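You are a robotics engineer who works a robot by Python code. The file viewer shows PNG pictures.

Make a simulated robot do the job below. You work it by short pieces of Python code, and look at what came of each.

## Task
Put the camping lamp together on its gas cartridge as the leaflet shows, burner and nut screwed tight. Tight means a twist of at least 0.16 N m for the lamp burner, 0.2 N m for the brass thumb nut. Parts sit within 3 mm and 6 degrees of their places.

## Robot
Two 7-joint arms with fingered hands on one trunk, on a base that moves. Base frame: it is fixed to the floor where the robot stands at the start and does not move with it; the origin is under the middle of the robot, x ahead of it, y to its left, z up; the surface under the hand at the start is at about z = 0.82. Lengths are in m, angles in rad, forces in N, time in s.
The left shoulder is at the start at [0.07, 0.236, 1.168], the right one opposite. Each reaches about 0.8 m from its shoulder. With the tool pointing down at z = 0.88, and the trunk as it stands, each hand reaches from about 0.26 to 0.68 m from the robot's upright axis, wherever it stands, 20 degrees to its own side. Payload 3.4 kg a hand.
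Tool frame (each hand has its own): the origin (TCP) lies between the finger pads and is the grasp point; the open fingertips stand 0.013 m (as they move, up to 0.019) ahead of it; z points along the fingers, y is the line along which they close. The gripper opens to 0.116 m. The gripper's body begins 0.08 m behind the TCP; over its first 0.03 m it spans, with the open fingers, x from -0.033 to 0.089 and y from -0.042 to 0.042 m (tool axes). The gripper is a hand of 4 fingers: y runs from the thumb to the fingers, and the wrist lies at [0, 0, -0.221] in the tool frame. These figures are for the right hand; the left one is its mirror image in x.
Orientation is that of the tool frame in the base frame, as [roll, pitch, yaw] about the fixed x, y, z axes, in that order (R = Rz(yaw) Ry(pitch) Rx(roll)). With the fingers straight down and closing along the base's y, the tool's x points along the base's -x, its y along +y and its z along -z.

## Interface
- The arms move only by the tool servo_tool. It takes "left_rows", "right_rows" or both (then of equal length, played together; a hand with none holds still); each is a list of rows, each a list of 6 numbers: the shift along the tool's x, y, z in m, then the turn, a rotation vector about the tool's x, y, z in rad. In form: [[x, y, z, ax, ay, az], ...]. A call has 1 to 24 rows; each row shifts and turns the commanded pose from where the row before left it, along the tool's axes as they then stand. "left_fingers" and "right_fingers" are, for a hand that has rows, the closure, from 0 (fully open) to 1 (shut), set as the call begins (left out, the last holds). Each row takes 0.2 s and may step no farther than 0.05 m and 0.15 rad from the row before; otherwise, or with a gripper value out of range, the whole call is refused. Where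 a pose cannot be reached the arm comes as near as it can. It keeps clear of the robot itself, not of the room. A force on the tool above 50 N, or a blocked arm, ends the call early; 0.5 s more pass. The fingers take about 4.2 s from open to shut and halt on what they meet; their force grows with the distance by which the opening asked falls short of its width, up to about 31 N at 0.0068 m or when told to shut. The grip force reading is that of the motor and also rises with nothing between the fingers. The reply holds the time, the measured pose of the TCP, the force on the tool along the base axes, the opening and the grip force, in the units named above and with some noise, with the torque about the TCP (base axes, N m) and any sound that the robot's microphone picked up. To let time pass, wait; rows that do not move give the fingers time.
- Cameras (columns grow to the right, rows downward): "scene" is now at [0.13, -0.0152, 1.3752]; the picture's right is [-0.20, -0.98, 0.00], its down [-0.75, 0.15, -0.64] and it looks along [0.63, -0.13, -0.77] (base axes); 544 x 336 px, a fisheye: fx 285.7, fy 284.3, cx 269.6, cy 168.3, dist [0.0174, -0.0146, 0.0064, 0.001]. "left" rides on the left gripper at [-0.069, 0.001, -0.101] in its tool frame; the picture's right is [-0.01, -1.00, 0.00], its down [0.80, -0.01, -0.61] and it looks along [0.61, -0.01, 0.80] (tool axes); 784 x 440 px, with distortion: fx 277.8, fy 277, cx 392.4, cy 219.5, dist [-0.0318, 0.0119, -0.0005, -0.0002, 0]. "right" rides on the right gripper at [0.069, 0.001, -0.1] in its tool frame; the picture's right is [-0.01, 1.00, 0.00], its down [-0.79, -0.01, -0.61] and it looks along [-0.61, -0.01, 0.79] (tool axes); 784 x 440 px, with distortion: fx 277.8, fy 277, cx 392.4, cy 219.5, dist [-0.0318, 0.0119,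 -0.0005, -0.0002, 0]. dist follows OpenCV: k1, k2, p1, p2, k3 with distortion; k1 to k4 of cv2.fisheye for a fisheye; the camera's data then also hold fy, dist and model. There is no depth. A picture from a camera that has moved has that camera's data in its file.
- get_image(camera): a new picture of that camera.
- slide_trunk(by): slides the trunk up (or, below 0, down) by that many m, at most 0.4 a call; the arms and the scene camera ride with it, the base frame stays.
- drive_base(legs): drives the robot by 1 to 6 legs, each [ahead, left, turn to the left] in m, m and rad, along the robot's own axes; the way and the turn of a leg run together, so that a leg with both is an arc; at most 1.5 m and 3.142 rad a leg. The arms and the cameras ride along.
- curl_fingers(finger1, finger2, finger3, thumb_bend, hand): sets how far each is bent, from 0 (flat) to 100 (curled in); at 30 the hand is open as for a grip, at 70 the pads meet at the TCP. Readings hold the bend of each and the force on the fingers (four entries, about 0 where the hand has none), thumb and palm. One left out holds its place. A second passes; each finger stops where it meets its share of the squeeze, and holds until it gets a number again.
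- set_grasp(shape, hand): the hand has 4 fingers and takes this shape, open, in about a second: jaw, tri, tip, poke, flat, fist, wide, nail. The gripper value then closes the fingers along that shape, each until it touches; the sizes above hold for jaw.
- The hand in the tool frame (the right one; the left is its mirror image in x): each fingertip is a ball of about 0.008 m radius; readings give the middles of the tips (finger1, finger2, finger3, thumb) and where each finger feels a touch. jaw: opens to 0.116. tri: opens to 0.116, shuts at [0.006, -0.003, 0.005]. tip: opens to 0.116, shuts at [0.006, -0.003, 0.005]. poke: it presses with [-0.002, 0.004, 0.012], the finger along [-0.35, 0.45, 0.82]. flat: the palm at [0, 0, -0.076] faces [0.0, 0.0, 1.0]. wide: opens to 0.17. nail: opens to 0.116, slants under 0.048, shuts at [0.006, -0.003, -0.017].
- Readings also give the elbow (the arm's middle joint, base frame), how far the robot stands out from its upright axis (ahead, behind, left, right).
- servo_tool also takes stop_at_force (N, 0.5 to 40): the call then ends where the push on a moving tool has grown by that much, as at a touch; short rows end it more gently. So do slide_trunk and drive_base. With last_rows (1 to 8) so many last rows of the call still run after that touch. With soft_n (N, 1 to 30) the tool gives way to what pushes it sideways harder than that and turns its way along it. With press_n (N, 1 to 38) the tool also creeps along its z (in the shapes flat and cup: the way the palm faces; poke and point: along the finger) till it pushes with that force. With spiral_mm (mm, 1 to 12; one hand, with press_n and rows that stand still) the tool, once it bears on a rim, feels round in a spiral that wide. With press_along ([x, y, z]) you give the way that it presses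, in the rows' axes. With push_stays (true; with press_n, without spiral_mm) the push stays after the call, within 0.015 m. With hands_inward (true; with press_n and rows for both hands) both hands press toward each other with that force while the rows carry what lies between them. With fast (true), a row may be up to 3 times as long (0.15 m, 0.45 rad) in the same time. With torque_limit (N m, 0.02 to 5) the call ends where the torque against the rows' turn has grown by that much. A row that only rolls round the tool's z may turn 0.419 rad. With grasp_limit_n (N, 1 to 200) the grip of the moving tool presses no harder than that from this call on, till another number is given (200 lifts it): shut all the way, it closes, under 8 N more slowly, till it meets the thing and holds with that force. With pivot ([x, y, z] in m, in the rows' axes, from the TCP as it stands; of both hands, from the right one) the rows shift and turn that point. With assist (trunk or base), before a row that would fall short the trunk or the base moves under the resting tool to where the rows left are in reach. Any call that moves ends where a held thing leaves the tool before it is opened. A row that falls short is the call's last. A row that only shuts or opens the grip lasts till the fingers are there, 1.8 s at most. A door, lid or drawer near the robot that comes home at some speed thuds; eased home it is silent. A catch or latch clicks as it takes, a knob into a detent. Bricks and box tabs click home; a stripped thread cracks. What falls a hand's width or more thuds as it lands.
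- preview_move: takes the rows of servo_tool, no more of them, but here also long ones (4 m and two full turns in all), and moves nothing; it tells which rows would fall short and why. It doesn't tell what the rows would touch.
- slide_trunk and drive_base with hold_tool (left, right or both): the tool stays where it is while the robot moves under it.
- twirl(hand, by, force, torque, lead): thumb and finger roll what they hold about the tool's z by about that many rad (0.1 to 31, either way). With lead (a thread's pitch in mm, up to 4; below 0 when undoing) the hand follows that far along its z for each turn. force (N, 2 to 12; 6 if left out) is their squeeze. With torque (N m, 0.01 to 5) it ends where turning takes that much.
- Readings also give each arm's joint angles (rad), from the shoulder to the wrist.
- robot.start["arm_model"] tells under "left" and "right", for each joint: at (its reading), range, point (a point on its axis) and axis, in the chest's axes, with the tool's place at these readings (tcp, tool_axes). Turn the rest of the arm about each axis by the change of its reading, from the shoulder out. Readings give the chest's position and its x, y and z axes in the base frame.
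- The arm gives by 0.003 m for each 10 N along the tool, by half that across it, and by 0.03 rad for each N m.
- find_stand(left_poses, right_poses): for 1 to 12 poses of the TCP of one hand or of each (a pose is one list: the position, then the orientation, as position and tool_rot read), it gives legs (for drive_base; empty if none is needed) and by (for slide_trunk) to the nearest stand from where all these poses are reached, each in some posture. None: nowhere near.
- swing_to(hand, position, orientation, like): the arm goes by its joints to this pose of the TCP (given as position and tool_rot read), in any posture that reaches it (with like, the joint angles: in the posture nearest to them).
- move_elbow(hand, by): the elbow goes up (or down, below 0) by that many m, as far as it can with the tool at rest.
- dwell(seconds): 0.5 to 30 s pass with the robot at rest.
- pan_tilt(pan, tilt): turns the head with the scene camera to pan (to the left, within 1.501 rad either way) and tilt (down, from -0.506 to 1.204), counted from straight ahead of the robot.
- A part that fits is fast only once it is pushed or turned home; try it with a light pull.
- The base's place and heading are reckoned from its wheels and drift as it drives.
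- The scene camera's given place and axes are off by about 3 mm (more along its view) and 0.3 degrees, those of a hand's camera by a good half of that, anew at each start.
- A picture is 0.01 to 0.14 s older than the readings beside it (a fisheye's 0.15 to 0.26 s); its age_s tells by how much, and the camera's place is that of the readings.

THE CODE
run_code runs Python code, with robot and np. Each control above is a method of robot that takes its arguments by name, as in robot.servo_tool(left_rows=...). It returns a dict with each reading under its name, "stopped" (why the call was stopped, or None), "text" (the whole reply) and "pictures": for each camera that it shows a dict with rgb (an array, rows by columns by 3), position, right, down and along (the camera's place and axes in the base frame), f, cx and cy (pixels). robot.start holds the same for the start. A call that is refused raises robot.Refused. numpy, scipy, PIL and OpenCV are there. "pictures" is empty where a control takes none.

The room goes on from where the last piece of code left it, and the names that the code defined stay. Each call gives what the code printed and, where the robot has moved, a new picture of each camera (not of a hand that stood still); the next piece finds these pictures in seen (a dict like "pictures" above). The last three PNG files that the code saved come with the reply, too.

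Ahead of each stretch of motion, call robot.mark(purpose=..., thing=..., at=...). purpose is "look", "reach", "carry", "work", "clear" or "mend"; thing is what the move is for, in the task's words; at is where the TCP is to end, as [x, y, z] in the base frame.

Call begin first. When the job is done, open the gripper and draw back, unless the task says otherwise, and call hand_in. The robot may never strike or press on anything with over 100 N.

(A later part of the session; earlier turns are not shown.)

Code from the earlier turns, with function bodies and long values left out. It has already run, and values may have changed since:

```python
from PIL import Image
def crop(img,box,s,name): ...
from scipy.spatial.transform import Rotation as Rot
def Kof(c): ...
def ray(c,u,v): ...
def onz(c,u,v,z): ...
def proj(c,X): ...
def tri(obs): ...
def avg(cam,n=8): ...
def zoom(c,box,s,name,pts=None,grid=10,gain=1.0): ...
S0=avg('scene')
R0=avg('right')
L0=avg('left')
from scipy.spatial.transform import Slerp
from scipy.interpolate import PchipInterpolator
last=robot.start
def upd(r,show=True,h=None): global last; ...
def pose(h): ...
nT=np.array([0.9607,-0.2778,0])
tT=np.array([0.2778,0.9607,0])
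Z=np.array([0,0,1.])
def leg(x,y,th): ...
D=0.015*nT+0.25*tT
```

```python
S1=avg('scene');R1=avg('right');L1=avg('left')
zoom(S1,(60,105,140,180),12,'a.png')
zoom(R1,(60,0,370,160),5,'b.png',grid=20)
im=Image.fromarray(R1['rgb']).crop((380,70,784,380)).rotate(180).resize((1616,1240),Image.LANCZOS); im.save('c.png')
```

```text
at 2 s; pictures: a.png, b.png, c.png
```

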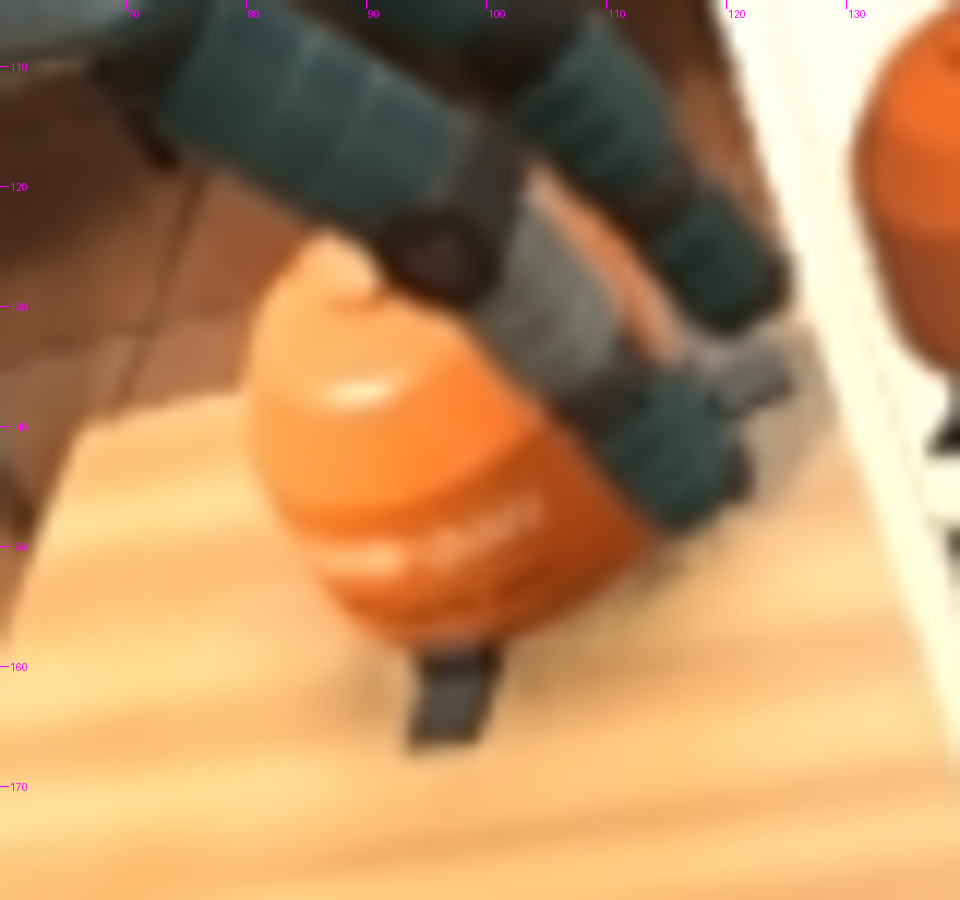

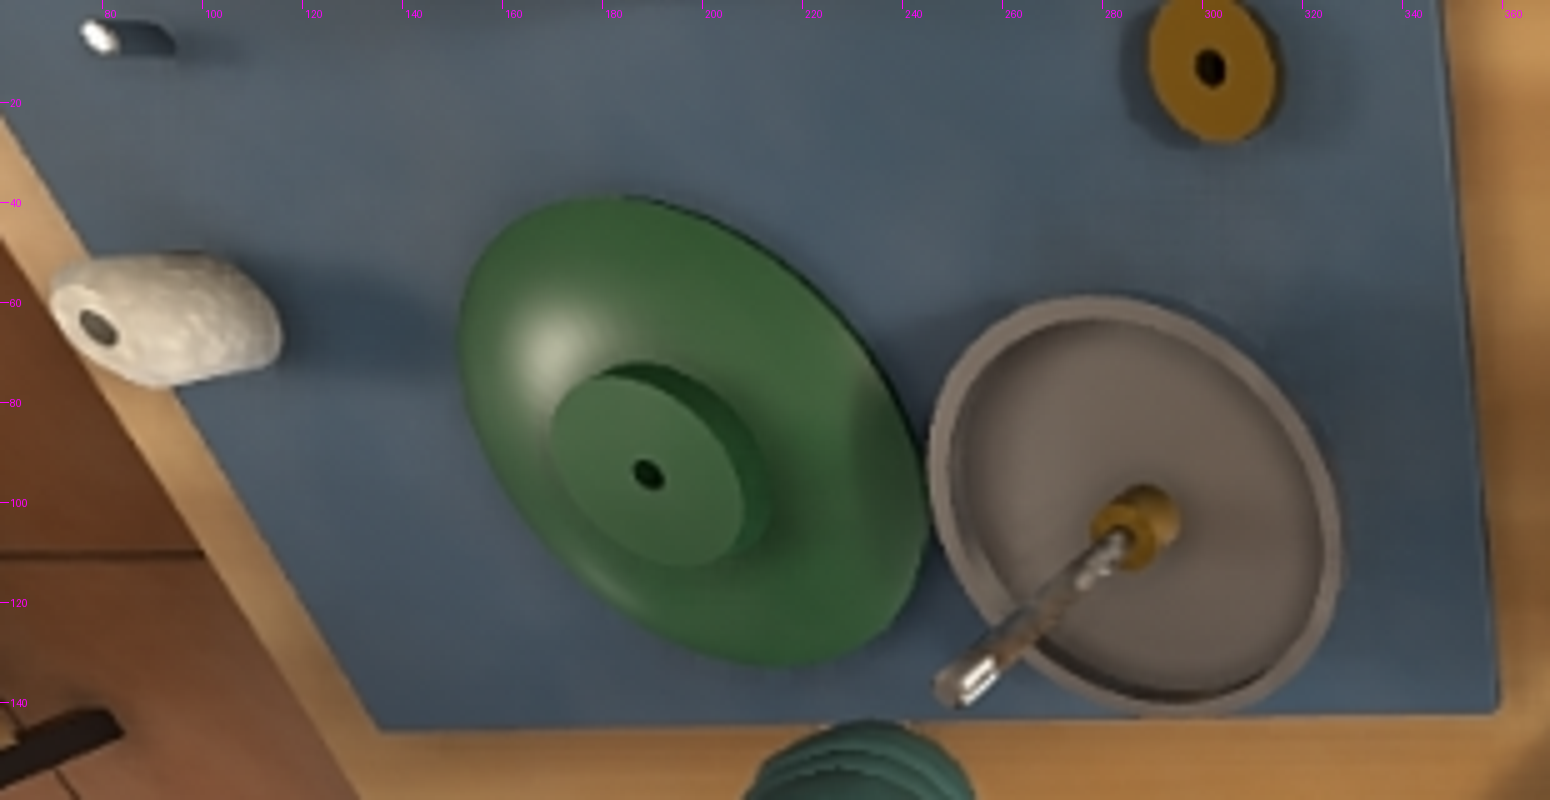

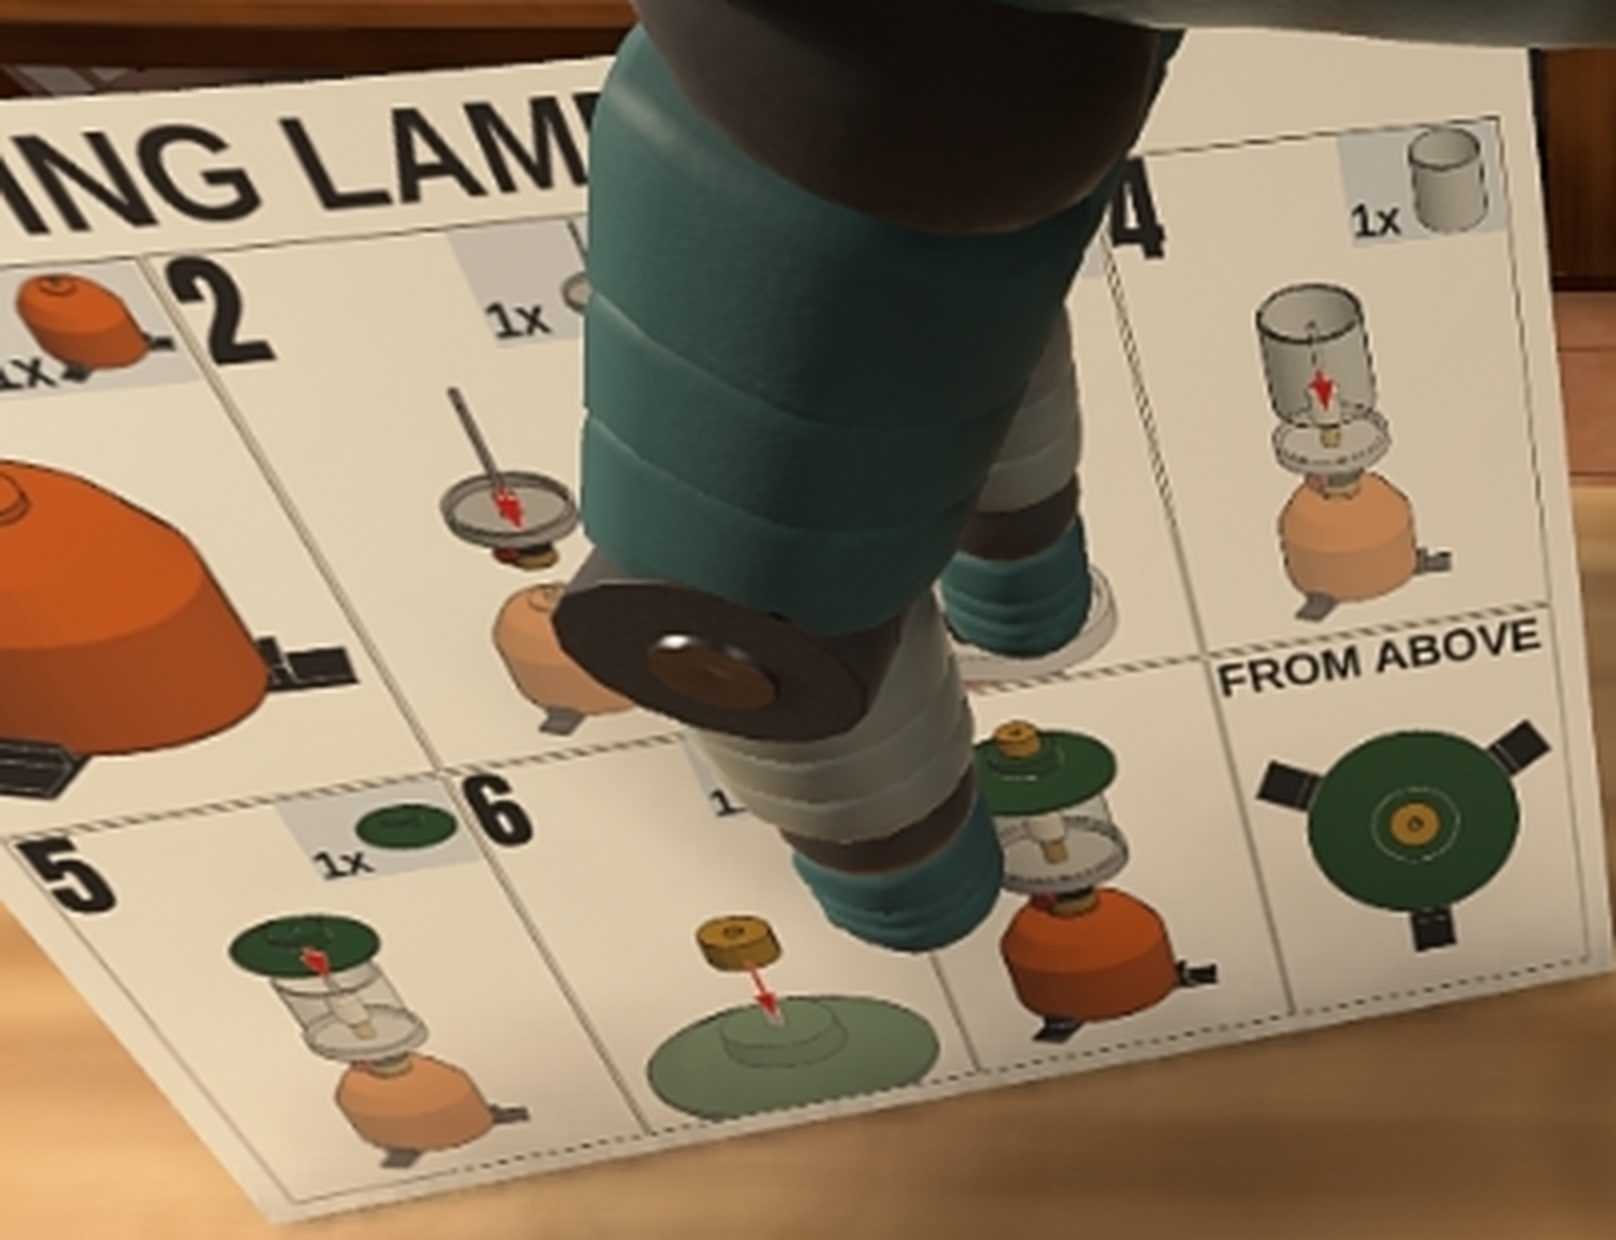

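```python
f1=onz(S1,96.5,166.8,0.828);f2=onz(S1,124.5,135,0.83);print(f1,f2,np.linalg.norm(f1-f2)/3**.5)
m=(f1+f2)/2;d=f2-f1;c=m+np.cross(Z,d)/(2*3**.5);print('centre',c,c@nT,c@tT)
def circ(c,r,z,n=40): a=np.linspace(0,2*np.pi,n,endpoint=False); return np.stack([c[0]+r*np.cos(a),c[1]+r*np.sin(a),z+0*a],1)
pts=np.vstack([circ(c,0.055,0.832),circ(c,0.055,0.89),circ(c,0.016,0.93)])
zoom(S1,(60,105,140,180),12,'a.png',proj(S1,pts))
zoom(S0,(60,70,160,150),10,'b.png',proj(S0,pts))
for n,X in dict(BL=onz(S1,153.5,203,0.828),BL2=onz(L1,427,27,0.828),TL=tri([(S1,113,80),(S0,110,58.5)])[0],corner=onz(S1,66.5,140.5,0.828)).items(): print(n,X,X@nT,X@tT)
print('hood hole',tri([(R1,189.2,94.3),(R0,262.1,29.4)]))
print('rod tip',tri([(R1,250,137.2),(R0,367.3,101.5)]))
print('tube top',tri([(R1,285,106),(R0,374,77.3)]))
print('mat',tri([(R1,359.3,141.8),(R0,415,134.3)]))
print('leaf',tri([(R1,380,137),(R0,435.3,135.3)]))
print('nut',tri([(R1,301.5,13),(S0,314.9,202.5),(L0,716.3,110.8)]))
print('mantle',tri([(R1,79.2,65),(S0,415.6,187.2)]))
```

```text
[0.8474 0.3982 0.828 ] [0.9352 0.2945 0.83  ] 0.07840162163067935
centre [0.9212 0.3717 0.829 ] 0.781774349418828 0.6129743316064009
BL [0.645  0.2616 0.828 ] 0.5469700461927239 0.43046336588402606
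BL2 [0.6413 0.2582 0.828 ] 0.54438880059535 0.42617783825092964
TL [0.7716 0.2453 1.0996] 0.6731357977688522 0.4500352906037769
corner [1.0366 0.5062 0.828 ] 0.8552326738963965 0.7742848059247511
hood hole (array([ 0.4716, -0.3394,  0.8728]), [np.float64(0.0019536317319267292), np.float64(0.001953631731926743)])
rod tip (array([ 0.5112, -0.2295,  0.9918]), [np.float64(0.00192008737760593), np.float64(0.0019200873776059491)])
tube top (array([ 0.5109, -0.2293,  0.9045]), [np.float64(0.0017034888479815842), np.float64(0.001703488847981604)])
mat (array([ 0.5879, -0.1831,  0.8505]), [np.float64(0.0015350087239496444), np.float64(0.0015350087239498445)])
leaf (array([ 0.5916, -0.156 ,  0.8449]), [np.float64(0.0013974049300565664), np.float64(0.0013974049300565909)])
nut (array([ 0.4438, -0.1854,  0.8451]), [np.float64(0.006250869025900738), np.float64(0.004331414639281573), np.float64(0.0033530064999384448)])
mantle (array([ 0.4124, -0.4209,  0.8805]), [np.float64(0.0005709417725676009), np.float64(0.0005709417725674935)])
at 2 s; pictures: a.png, b.png
```

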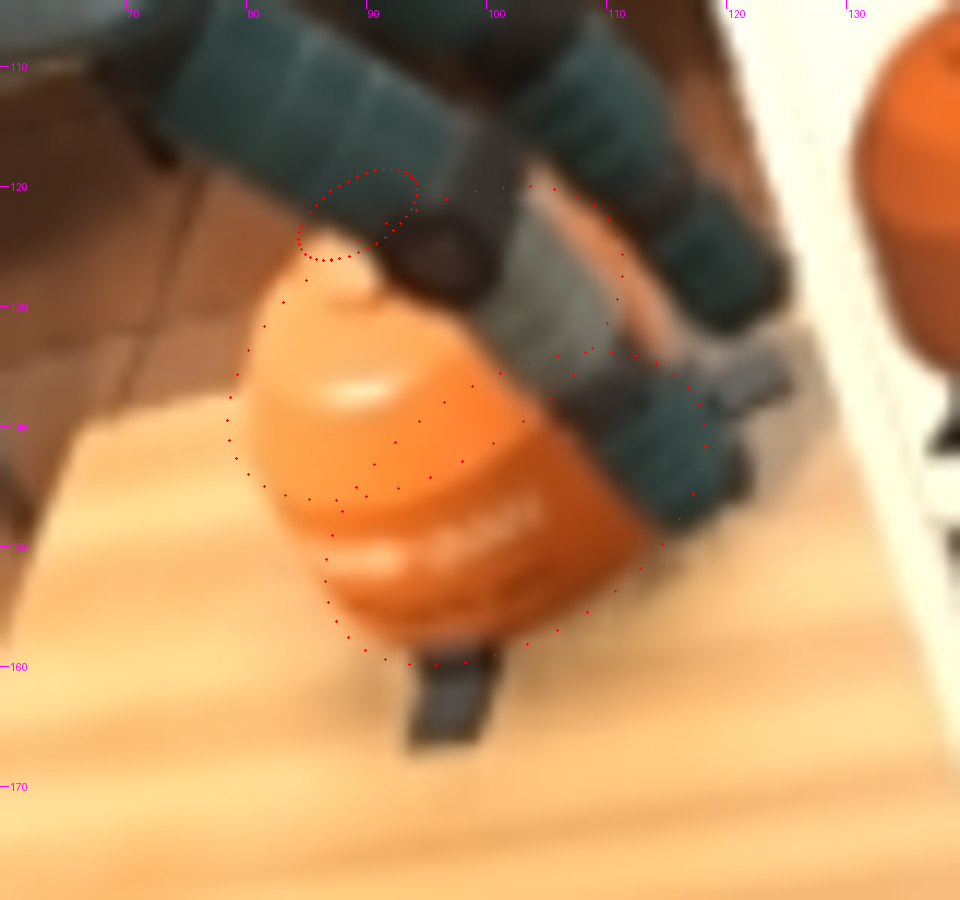

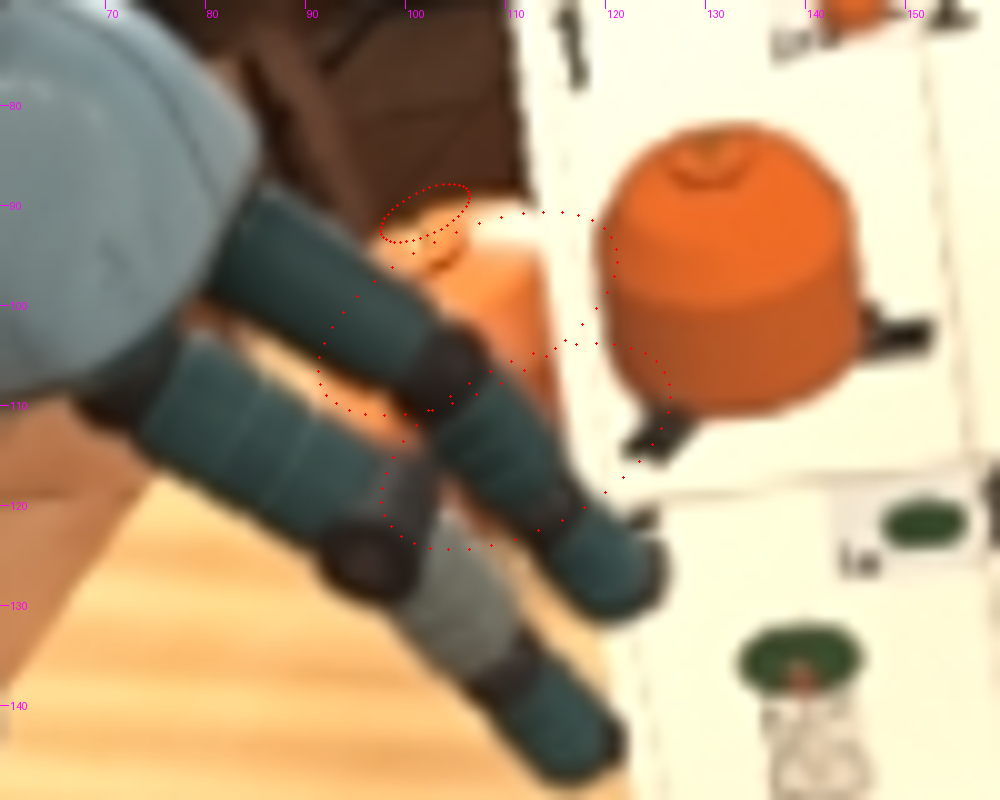

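```python
from scipy.interpolate import CubicSpline
def Rside(az,tilt):
    z=np.array([np.cos(az)*np.cos(tilt),np.sin(az)*np.cos(tilt),-np.sin(tilt)]);y=np.array([-np.sin(az),np.cos(az),0]);x=np.cross(y,z)
    return Rot.from_matrix(np.stack([x,y,z],1))
def Rdown(az): return Rside(az,np.pi/2)
def torows(ps,Rs):
    return [[float(x) for x in np.r_[Rs[i].inv().apply(ps[i+1]-ps[i]),(Rs[i].inv()*Rs[i+1]).as_rotvec()]] for i in range(len(ps)-1)]
def path(h,wps,step=0.035,astep=0.12,n=None,start=None,kind='pchip'):
    p0,R0_=start if start else pose(h)
    ps=[p0]+[np.array(w[0],float) for w in wps];Rs=[R0_]
    for w in wps: Rs.append(w[1] if w[1] is not None else Rs[-1])
    c=np.cumsum([0]+[max(np.linalg.norm(ps[i+1]-ps[i])/step,(Rs[i].inv()*Rs[i+1]).magnitude()/astep,1e-3) for i in range(len(wps))])
    f=(PchipInterpolator(c,np.array(ps)) if kind=='pchip' else CubicSpline(c,np.array(ps),bc_type='natural'));sl=Slerp(c,Rot.concatenate(Rs))
    N=n or max(2,int(np.ceil(c[-1]))+2)
    while True:
        w=np.minimum(1,np.minimum(np.arange(N)+1,N-np.arange(N))/2.5);s=np.clip(np.r_[0,np.cumsum(w)]/w.sum()*c[-1],0,c[-1])
        rows=torows(f(s),sl(s));a=np.array(rows)
        if np.linalg.norm(a[:,:3],axis=1).max()<0.049 and np.linalg.norm(a[:,3:],axis=1).max()<0.148: break
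        N+=1
    path.pts=f(s)
    return rows
def NT(n,t,z): return n*nT+t*tT+z*Z
cart=np.array([0.921,0.372,0.862])
Rg=Rside(np.radians(-20),np.radians(12))
pre=cart-Rg.apply([0,0,0.11])+0.02*Z
wp=[(NT(0.55,0.59,1.02),Rside(np.radians(-18),np.radians(50))),(pre,Rg)]
rows=path('left',wp+[(cart,Rg)]);print(len(rows));print(np.c_[path.pts@nT,path.pts@tT,path.pts[:,2]])
print(robot.preview_move(left_rows=rows)['text'])
```

```text
17
[[0.4904 0.4645 1.0955]
 [0.492  0.4758 1.092 ]
 [0.4961 0.4981 1.0842]
 [0.5027 0.5246 1.0733]
 [0.5113 0.5482 1.0612]
 [0.5221 0.5679 1.0479]
 [0.5354 0.5824 1.0338]
 [0.5514 0.5905 1.0188]
 [0.5695 0.5955 1.0011]
 [0.5892 0.6007 0.9804]
 [0.6103 0.6059 0.9584]
 [0.6327 0.6113 0.9366]
 [0.6563 0.6166 0.917 ]
 [0.681  0.6217 0.9009]
 [0.7093 0.6224 0.887 ]
 [0.7409 0.6192 0.8747]
 [0.7677 0.6152 0.866 ]
 [0.7815 0.6132 0.862 ]]
every row is in reach
left fingertips at the last pose, as now bent (base frame): [[0.951, 0.432, 0.881], [0.944, 0.434, 0.844], [0.898, 0.31, 0.843], [0.906, 0.308, 0.881]]
at 2 s; pictures: scene
```

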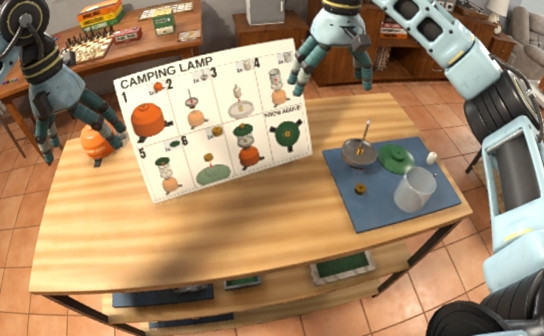

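```python
robot.mark(purpose='reach',thing='gas cartridge',at=cart.tolist())
r=upd(robot.set_grasp(shape='wide',hand='left'),False)
r=upd(robot.servo_tool(left_rows=path('left',wp)),h='left')
S2=avg('scene');L2=avg('left')
zoom(L2,(200,0,600,260),4,'a.png',grid=20)
```

```text
stopped: None
  time_s 7.8
  left_position [0.8185, 0.4095, 0.9029]
  left_tool_rot [-3.135, 1.361, 2.801]
  left_contact_force [0.7, -0.5, -0.3]
  left_wrist_torque [0.04, 0.02, -0.02]
  left_finger_gap 0.1688
  left_grip_force 0.0
  left_shape wide
  left_bend [0.0, 0.0, 0.0, 0.0]
  left_finger forces [0.0, 0.0, 0.0, 0.0, 0.1, 0.0]
  left_fingertips [[-0.0191, 0.0923, -0.0126], [0.0189, 0.0933, -0.0132], [0.019, -0.0947, -0.0133], [-0.0191, -0.0947, -0.0137]]
  left_joint angles [0.168, 0.773, -0.244, 1.569, -2.868, 0.23, -1.044]
  left_elbow [0.3338, 0.6017, 0.971]
  left joints allow a turn about the tool's z of [1.92, -4.014]
  trunk travel left (down, up) [-0.674, 0.266]
  robot x, y, heading [0.083, 0.2352, -0.287]
  chest position [0.0887, 0.2328, 1.1669]
at 8 s; pictures: scene, left, a.png
```

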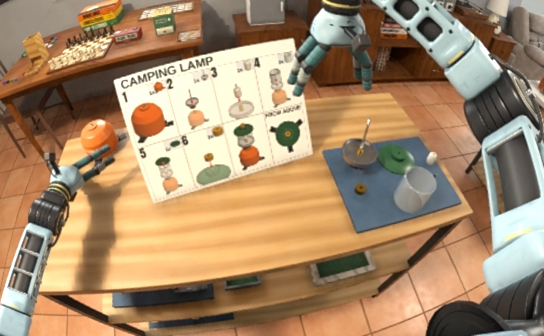

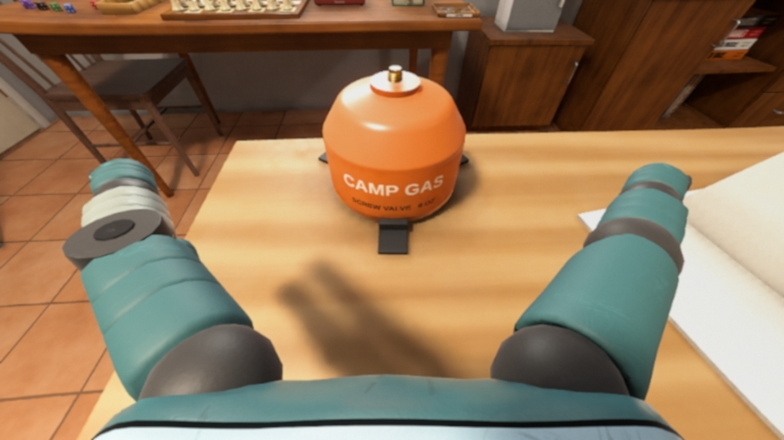

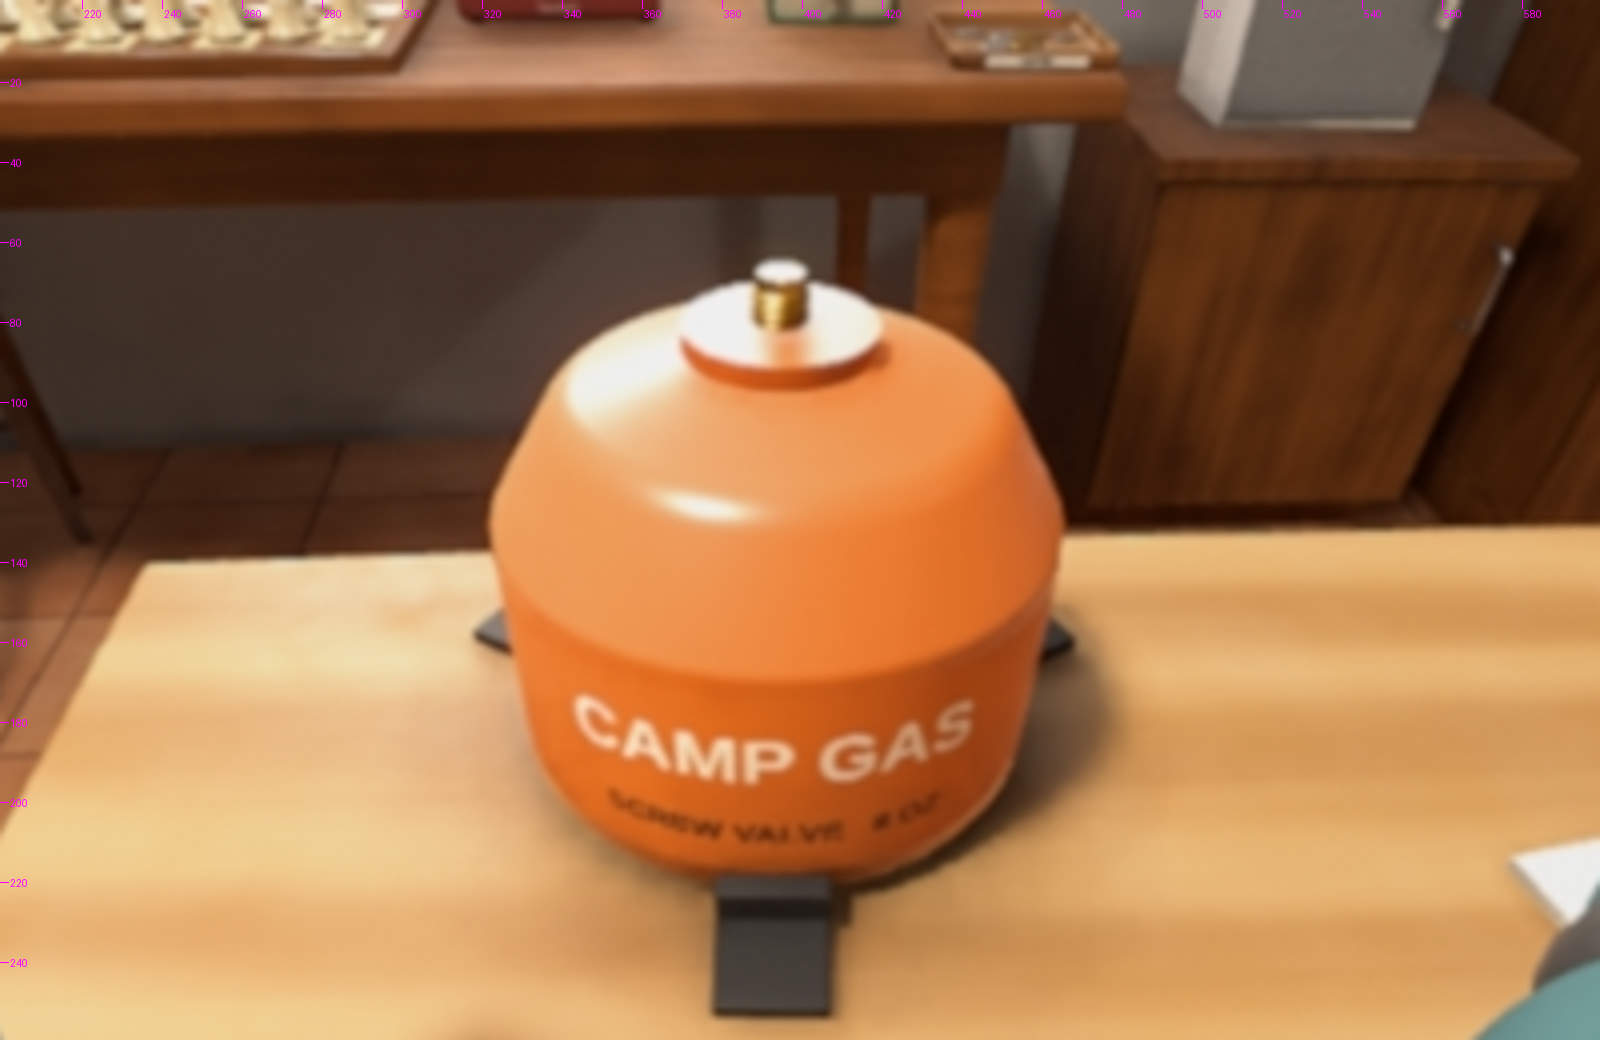

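```python
zoom(S2,(50,105,140,190),12,'a.png')
from scipy.optimize import least_squares
def fitcirc(c,uv,z):
    Q=np.array([onz(c,u,v,z)[:2] for u,v in uv]);A=np.c_[2*Q,np.ones(len(Q))];s=np.linalg.lstsq(A,(Q**2).sum(1),rcond=None)[0]
    r=np.sqrt(s[2]+s[0]**2+s[1]**2);return np.r_[s[:2],z],r,np.std(np.linalg.norm(Q-s[:2],axis=1))
print('foot',tri([(S1,96.5,166.8),(L2,392.5,253)]))
print('corner',tri([(S1,66.5,140.5),(L2,236,140.3)]))
for z in (0.875,0.88,0.885): print(fitcirc(L2,[(321.7,130),(327,147),(350,163.5),(394,169.8),(437,163.5),(459,148.5),(465.3,130)],z))
for z in (0.92,0.925,0.93): print(fitcirc(L2,[(369.3,81),(394.5,91.3),(420,81),(380,71.8),(409,71.8),(379,89),(410,89)],z))
for z in (0.825,0.83): print(fitcirc(L2,[(318,157.5),(377.7,252.5),(407,252.5),(467.7,159.5)],z))
```

```text
foot (array([0.8424, 0.3981, 0.8299]), [np.float64(0.0021846052877196286), np.float64(0.0021846052877196264)])
corner (array([1.0529, 0.5118, 0.8146]), [np.float64(0.0024799638976545145), np.float64(0.0024799638976546494)])
(array([0.9245, 0.3691, 0.875 ]), np.float64(0.05564400679964402), np.float64(0.0005130319006637518))
(array([0.9165, 0.372 , 0.88  ]), np.float64(0.05325380032199293), np.float64(0.0004909944478860956))
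(array([0.9086, 0.375 , 0.885 ]), np.float64(0.050863593844374125), np.float64(0.0004689569951083418))
(array([0.9008, 0.3774, 0.92  ]), np.float64(0.015185114129521868), np.float64(0.00016039845419303433))
(array([0.8895, 0.3816, 0.925 ]), np.float64(0.0141217307871049), np.float64(0.00014916606944559953))
(array([0.8783, 0.3858, 0.93  ]), np.float64(0.013058347444698352), np.float64(0.0001379336846982253))
(array([0.9178, 0.3717, 0.825 ]), np.float64(0.07933412173525335), np.float64(6.315268819949744e-05))
(array([0.9124, 0.3737, 0.83  ]), np.float64(0.07695028394272609), np.float64(6.125507136654154e-05))
at 8 s; pictures: a.png
```

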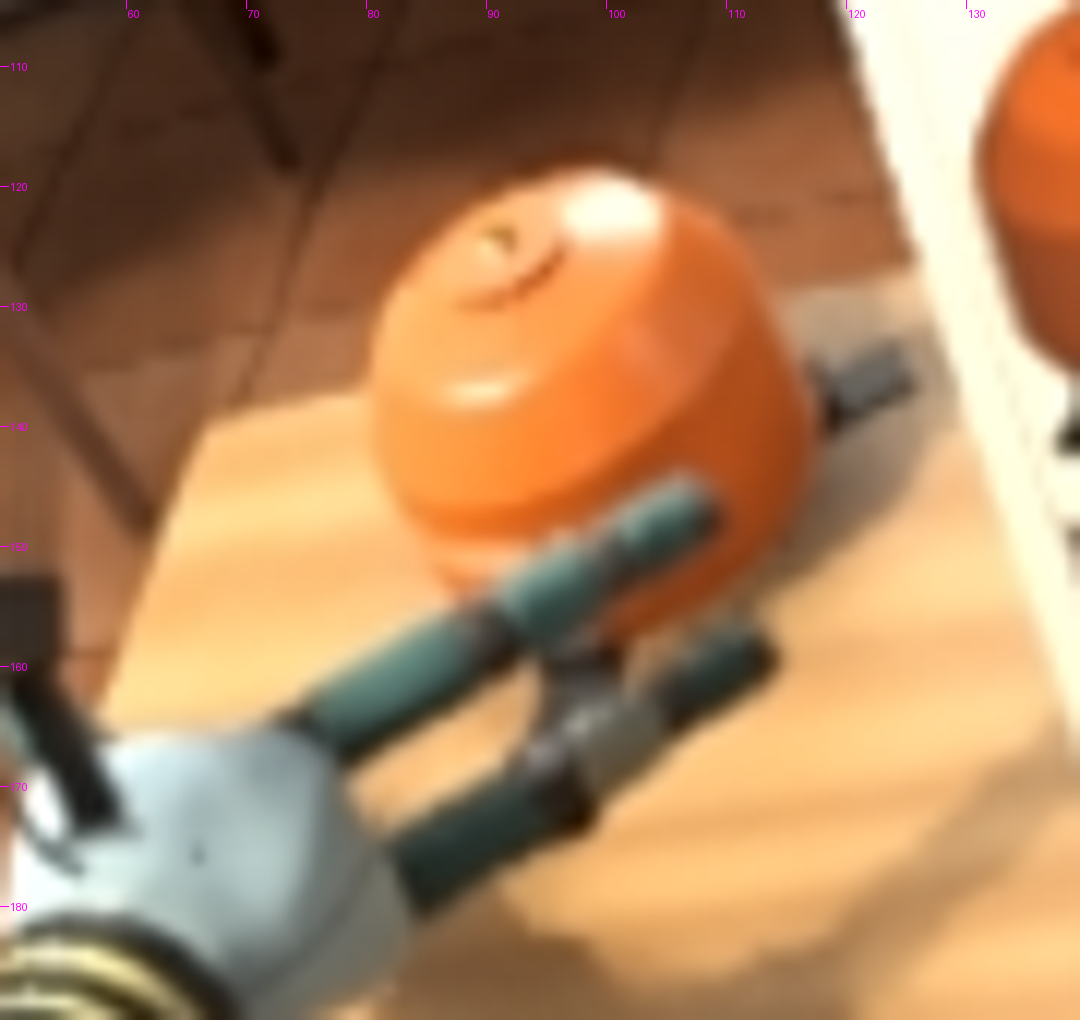

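```python
cart=np.array([0.9155,0.3725,0.859])
r=upd(robot.servo_tool(left_rows=path('left',[(cart,Rg)],step=0.025),left_fingers=0.15),h='left')
L3=avg('left',4)
if not r['stopped']:
    r=upd(robot.servo_tool(left_rows=[[0]*6]*2,left_fingers=1,grasp_limit_n=25),h='left')
```

```text
stopped: None
  time_s 9.8
  left_position [0.9171, 0.3736, 0.8605]
  left_tool_rot [-3.138, 1.361, 2.797]
  left_contact_force [-0.1, -0.7, 0.4]
  left_wrist_torque [0.0, 0.0, 0.01]
  left_finger_gap 0.142
  left_grip_force 0.0
  left_shape wide
  left_bend [15.0, 15.0, 15.0, 31.0]
  left_finger forces [0.0, 0.0, 0.0, 0.0, 0.0, 0.1]
  left_fingertips [[-0.0184, 0.0799, -0.0041], [0.0191, 0.08, -0.0038], [0.0184, -0.0802, -0.0035], [-0.0188, -0.0799, -0.003]]
  left_joint angles [0.773, 0.602, -0.829, 0.801, -2.33, -0.086, -1.419]
  left_elbow [0.4323, 0.518, 1.0129]
  left joints allow a turn about the tool's z of [1.92, -4.712]
  trunk travel left (down, up) [-0.674, 0.266]
  robot x, y, heading [0.083, 0.2352, -0.285]
  chest position [0.0892, 0.2327, 1.1667]
stopped: None
  time_s 12.3
  left_position [0.9154, 0.3719, 0.8602]
  left_tool_rot [-3.132, 1.36, 2.805]
  left_contact_force [-2.6, -1.2, 1.1]
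  left_mean force [-0.5, -0.66, 0.09]
  left_wrist_torque [0.0, 0.05, 0.02]
  left_finger_gap 0.1037
  left_grip_force 24.8
  left_shape wide
  left_bend [36.0, 37.0, 35.0, 33.0]
  left_finger forces [23.9, 22.9, 24.5, 0.1, 23.3, 0.0]
  left_fingertips [[-0.0188, 0.0567, 0.0044], [0.0187, 0.0574, 0.0055], [0.0185, -0.0594, 0.0052], [-0.0192, -0.0595, 0.0054]]
  left_touch [[-0.0177, 0.0533, 0.0032], [0.0186, 0.0517, 0.0056], [0.0183, -0.0547, 0.0044], [-0.0174, -0.0556, 0.0025]]
  left_joint angles [0.773, 0.6, -0.827, 0.801, -2.33, -0.082, -1.421]
  left_elbow [0.4323, 0.518, 1.0129]
  left joints allow a turn about the tool's z of [1.92, -4.712]
  trunk travel left (down, up) [-0.674, 0.266]
  robot x, y, heading [0.083, 0.2352, -0.287]
  chest position [0.0886, 0.2322, 1.1667]
at 12 s; pictures: scene, left
```

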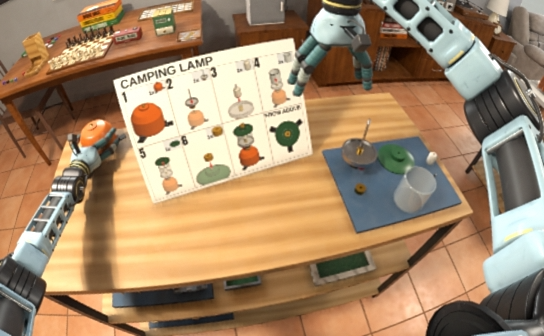

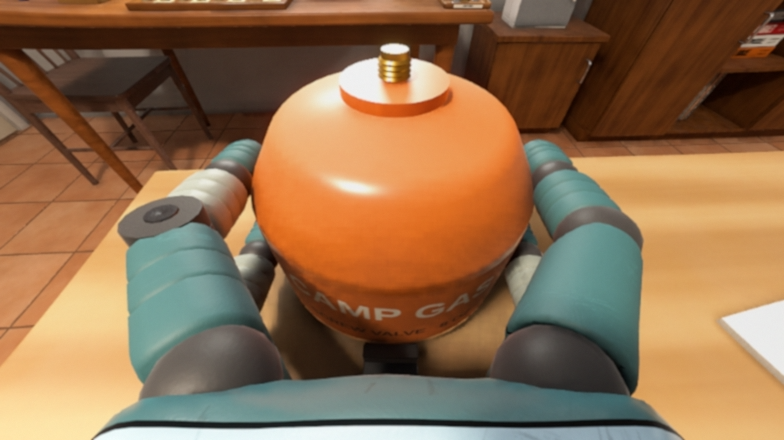

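```python
L4=avg('left');pG,RG=pose('left')
Rz=lambda a:Rot.from_euler('z',a,degrees=True)
dz=-0.11
wp=[(NT(0.58,0.585,0.95+dz),Rz(-8)*RG),(NT(0.46,0.48,0.92+dz),Rz(-28)*RG),(NT(0.45,0.31,0.89+dz),Rz(-46)*RG)]
rows=path('left',wp+[(NT(0.45,0.31,0.86+dz),None)]);print(len(rows));print(np.c_[path.pts@nT,path.pts@tT,path.pts[:,2]])
print(robot.preview_move(left_rows=rows)['text'])
```

```text
19
[[0.7761 0.6116 0.8602]
 [0.7618 0.613  0.8594]
 [0.7339 0.6139 0.8576]
 [0.7005 0.6119 0.8548]
 [0.6684 0.6073 0.8515]
 [0.6375 0.6007 0.8479]
 [0.6075 0.5929 0.8439]
 [0.5782 0.5845 0.8397]
 [0.5486 0.5712 0.8347]
 [0.5199 0.5513 0.8287]
 [0.494  0.5274 0.8223]
 [0.4731 0.5023 0.8158]
 [0.4595 0.4787 0.8097]
 [0.4523 0.4475 0.8049]
 [0.4491 0.4064 0.8011]
 [0.4485 0.3641 0.7971]
 [0.4492 0.3294 0.7915]
 [0.45   0.311  0.783 ]
 [0.4501 0.31   0.7655]
 [0.4501 0.31   0.75  ]]
every row is in reach
left fingertips at the last pose, as now bent (base frame): [[0.573, 0.19, 0.766], [0.57, 0.197, 0.729], [0.464, 0.151, 0.728], [0.466, 0.143, 0.766]]
at 12 s; pictures: scene
```

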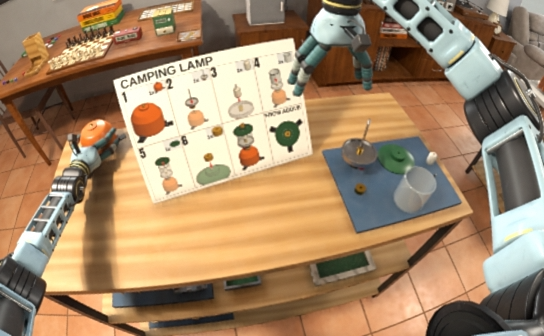

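```python
robot.mark(purpose='carry',thing='gas cartridge',at=NT(0.45,0.14,0.86).tolist())
r=upd(robot.slide_trunk(by=0.11),False);print(r['stopped'],r['left_position'],r['left_contact_force'],r['left_finger_gap'])
assert not r['stopped'] and r['left_finger_gap']>0.1
wp=[(NT(0.58,0.585,0.95),Rz(-8)*RG),(NT(0.46,0.48,0.92),Rz(-28)*RG),(NT(0.45,0.31,0.89),Rz(-46)*RG)]
r=upd(robot.servo_tool(left_rows=path('left',wp)),False);print(r['stopped'],r['left_position'],r['left_finger_gap'])
assert not r['stopped']
r=upd(robot.drive_base(legs=[[0,-0.17,0]]))
```

```text
None [0.9166, 0.3724, 0.9692] [-0.1, -0.9, -3.8] 0.1034
None [0.5187, 0.176, 0.8903] 0.1029
stopped: None
  time_s 21.0
  left_position [0.4686, 0.012, 0.8907]
  left_tool_rot [3.133, 1.36, 1.982]
  left_contact_force [-0.2, -0.3, -5.2]
  left_wrist_torque [0.03, -0.02, 0.0]
  left_finger_gap 0.1029
  left_grip_force 24.7
  left_shape wide
  left_bend [36.0, 36.0, 35.0, 34.0]
  left_finger forces [24.4, 24.5, 24.5, 0.0, 24.4, 0.1]
  left_fingertips [[-0.0188, 0.0567, 0.0044], [0.0187, 0.0574, 0.0055], [0.0185, -0.0594, 0.0052], [-0.0192, -0.0595, 0.0054]]
  left_touch [[-0.0183, 0.0532, 0.0031], [0.0181, 0.0517, 0.0068], [0.0187, -0.0537, 0.004], [-0.0172, -0.0553, 0.0017]]
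  left_joint angles [0.101, 0.864, -0.991, 1.806, -2.429, -0.216, -1.7]
  left_elbow [0.2631, 0.4502, 1.0857]
  right_position [0.4834, -0.2841, 1.2094]
  right_tool_rot [-3.14, -0.002, 2.848]
  right_contact_force [0.1, -0.9, 0.4]
  right_wrist_torque [-0.04, -0.01, -0.01]
  right_finger_gap 0.1159
  right_grip_force 0.1
  right_shape jaw
  right_bend [30.0, 30.0, 30.0, 30.0]
  right_finger forces [0.0, 0.0, 0.0, 0.1, 0.0, 0.0]
  right_fingertips [[0.0187, 0.0659, 0.005], [-0.0192, 0.0661, 0.0053], [-0.0193, -0.0664, 0.0051], [0.0188, -0.0649, 0.0058]]
  right_joint angles [1.63, 0.63, -1.164, 1.377, -1.611, 2.012, 2.318]
  right_elbow [0.221, -0.3759, 1.3021]
  trunk travel left (down, up) [-0.784, 0.156]
  robot x, y, heading [0.0361, 0.0734, -0.291]
  chest position [0.0397, 0.069, 1.2767]
at 21 s; pictures: scene, right, left
```

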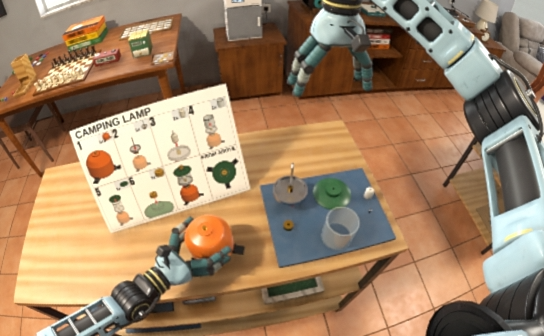

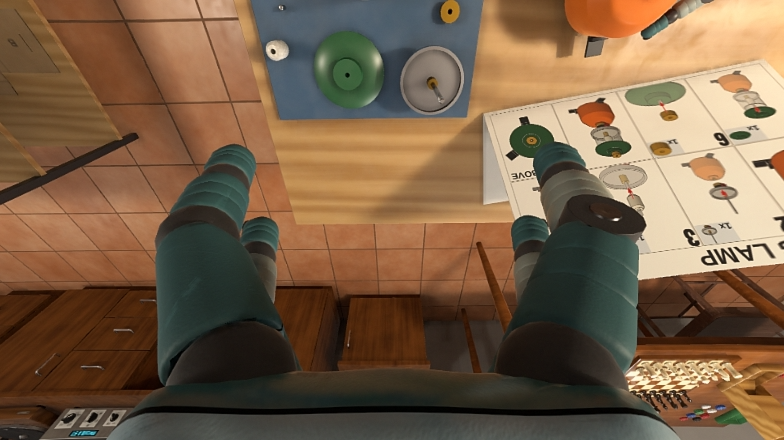

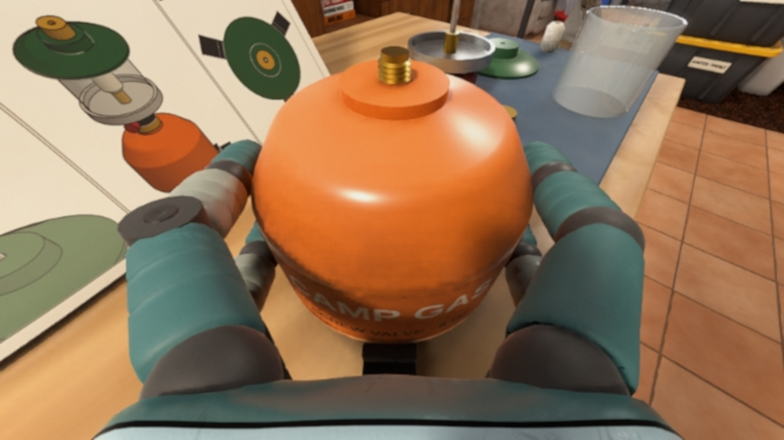

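```python
L5=avg('left');R5=avg('right');S5=avg('scene')
p,R=pose('left');print((R*RG.inv()).as_rotvec())
RL=Rot.from_euler('z',(R*RG.inv()).as_rotvec()[2])*RG
r=upd(robot.servo_tool(left_rows=path('left',[([p[0],p[1],0.866],RL)],step=0.005)+[list(RL.inv().apply([0,0,-0.0015]))+[0,0,0]]*7,stop_at_force=4),h='left')
print(r['text'][:300])
S6=avg('scene');L6=avg('left');R6=avg('right')
zoom(L5,(380,0,700,130),5,'a.png',grid=20)
zoom(L5,(0,0,240,200),6,'b.png',grid=20)
zoom(R6,(250,0,500,130),6,'c.png',grid=20)
```

```text
[ 0.0029 -0.0027 -0.8052]
stopped: stopped in row 13 (left hand): the force on the tool changed by as much as was asked; the commanded pose now lies on the row's line, as far along as the tool got
  time_s 24.0
  left_position [0.4693, 0.0118, 0.8612]
  left_tool_rot [-3.13, 1.359, 2.0]
  left_contact_force [0.0, -0.7, -0.6]
  left_wrist_torque [0.04, 0.16, 0.02]
  left_finger_gap 0.1029
  left_grip_force 25.5
  left_shape wide
  left_bend [36.0, 37.0, 35.0, 34.0]
  left_finger forces [24.3, 24.1, 23.7, 0.0, 25.0, 0.0]
  left_fingertips [[-0.0188, 0.0567, 0.0044], [0.0187, 0.0574, 0.0055], [0.0185, -0.0594, 0.0052], [-0.0192, -0.0595, 0.0054]]
  left_touch [[-0.0178, 0.0536, 0.0049], [0.0178, 0.0527, 0.0065], [0.0176, -0.0538, 0.0031], [-0.0174, -0.0552, 0.0019]]
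  left_joint angles [0.152, 0.819, -1.077, 1.684, -2.461, -0.295, -1.667]
  left_elbow [0.2701, 0.4387, 1.076]
  left joints allow a turn about the tool's z of [1.571, -5.061]
  trunk travel left (down, up) [-0.784, 0.156]
  robot x, y, heading [0.0361, 0.0734, -0.291]
  chest position [0.0395, 0.069, 1.2767]
  stopped in row 13 (left hand) the force on the tool changed by as much as was asked; the commanded pose now lies on the row's line, as far along as the tool got
time_s: 24.0
left_position: [0.4693, 0.0118, 0.8612]
left_tool_rot: [-3.13, 1.359, 2.0]
left_contact_force: [0.0, -0.7, -0.6]
left_wrist_torque: [0.04, 0.16, 0.02]
left_finger_gap: 0.1029
left_grip_force: 25.5
left_shape: wide
left_bend: [36.0, 37.0, 35.0, 34.0]
left_finger forces: [24.3, 24.1, 23.7
at 24 s; pictures: scene, left, a.png, b.png, c.png
```

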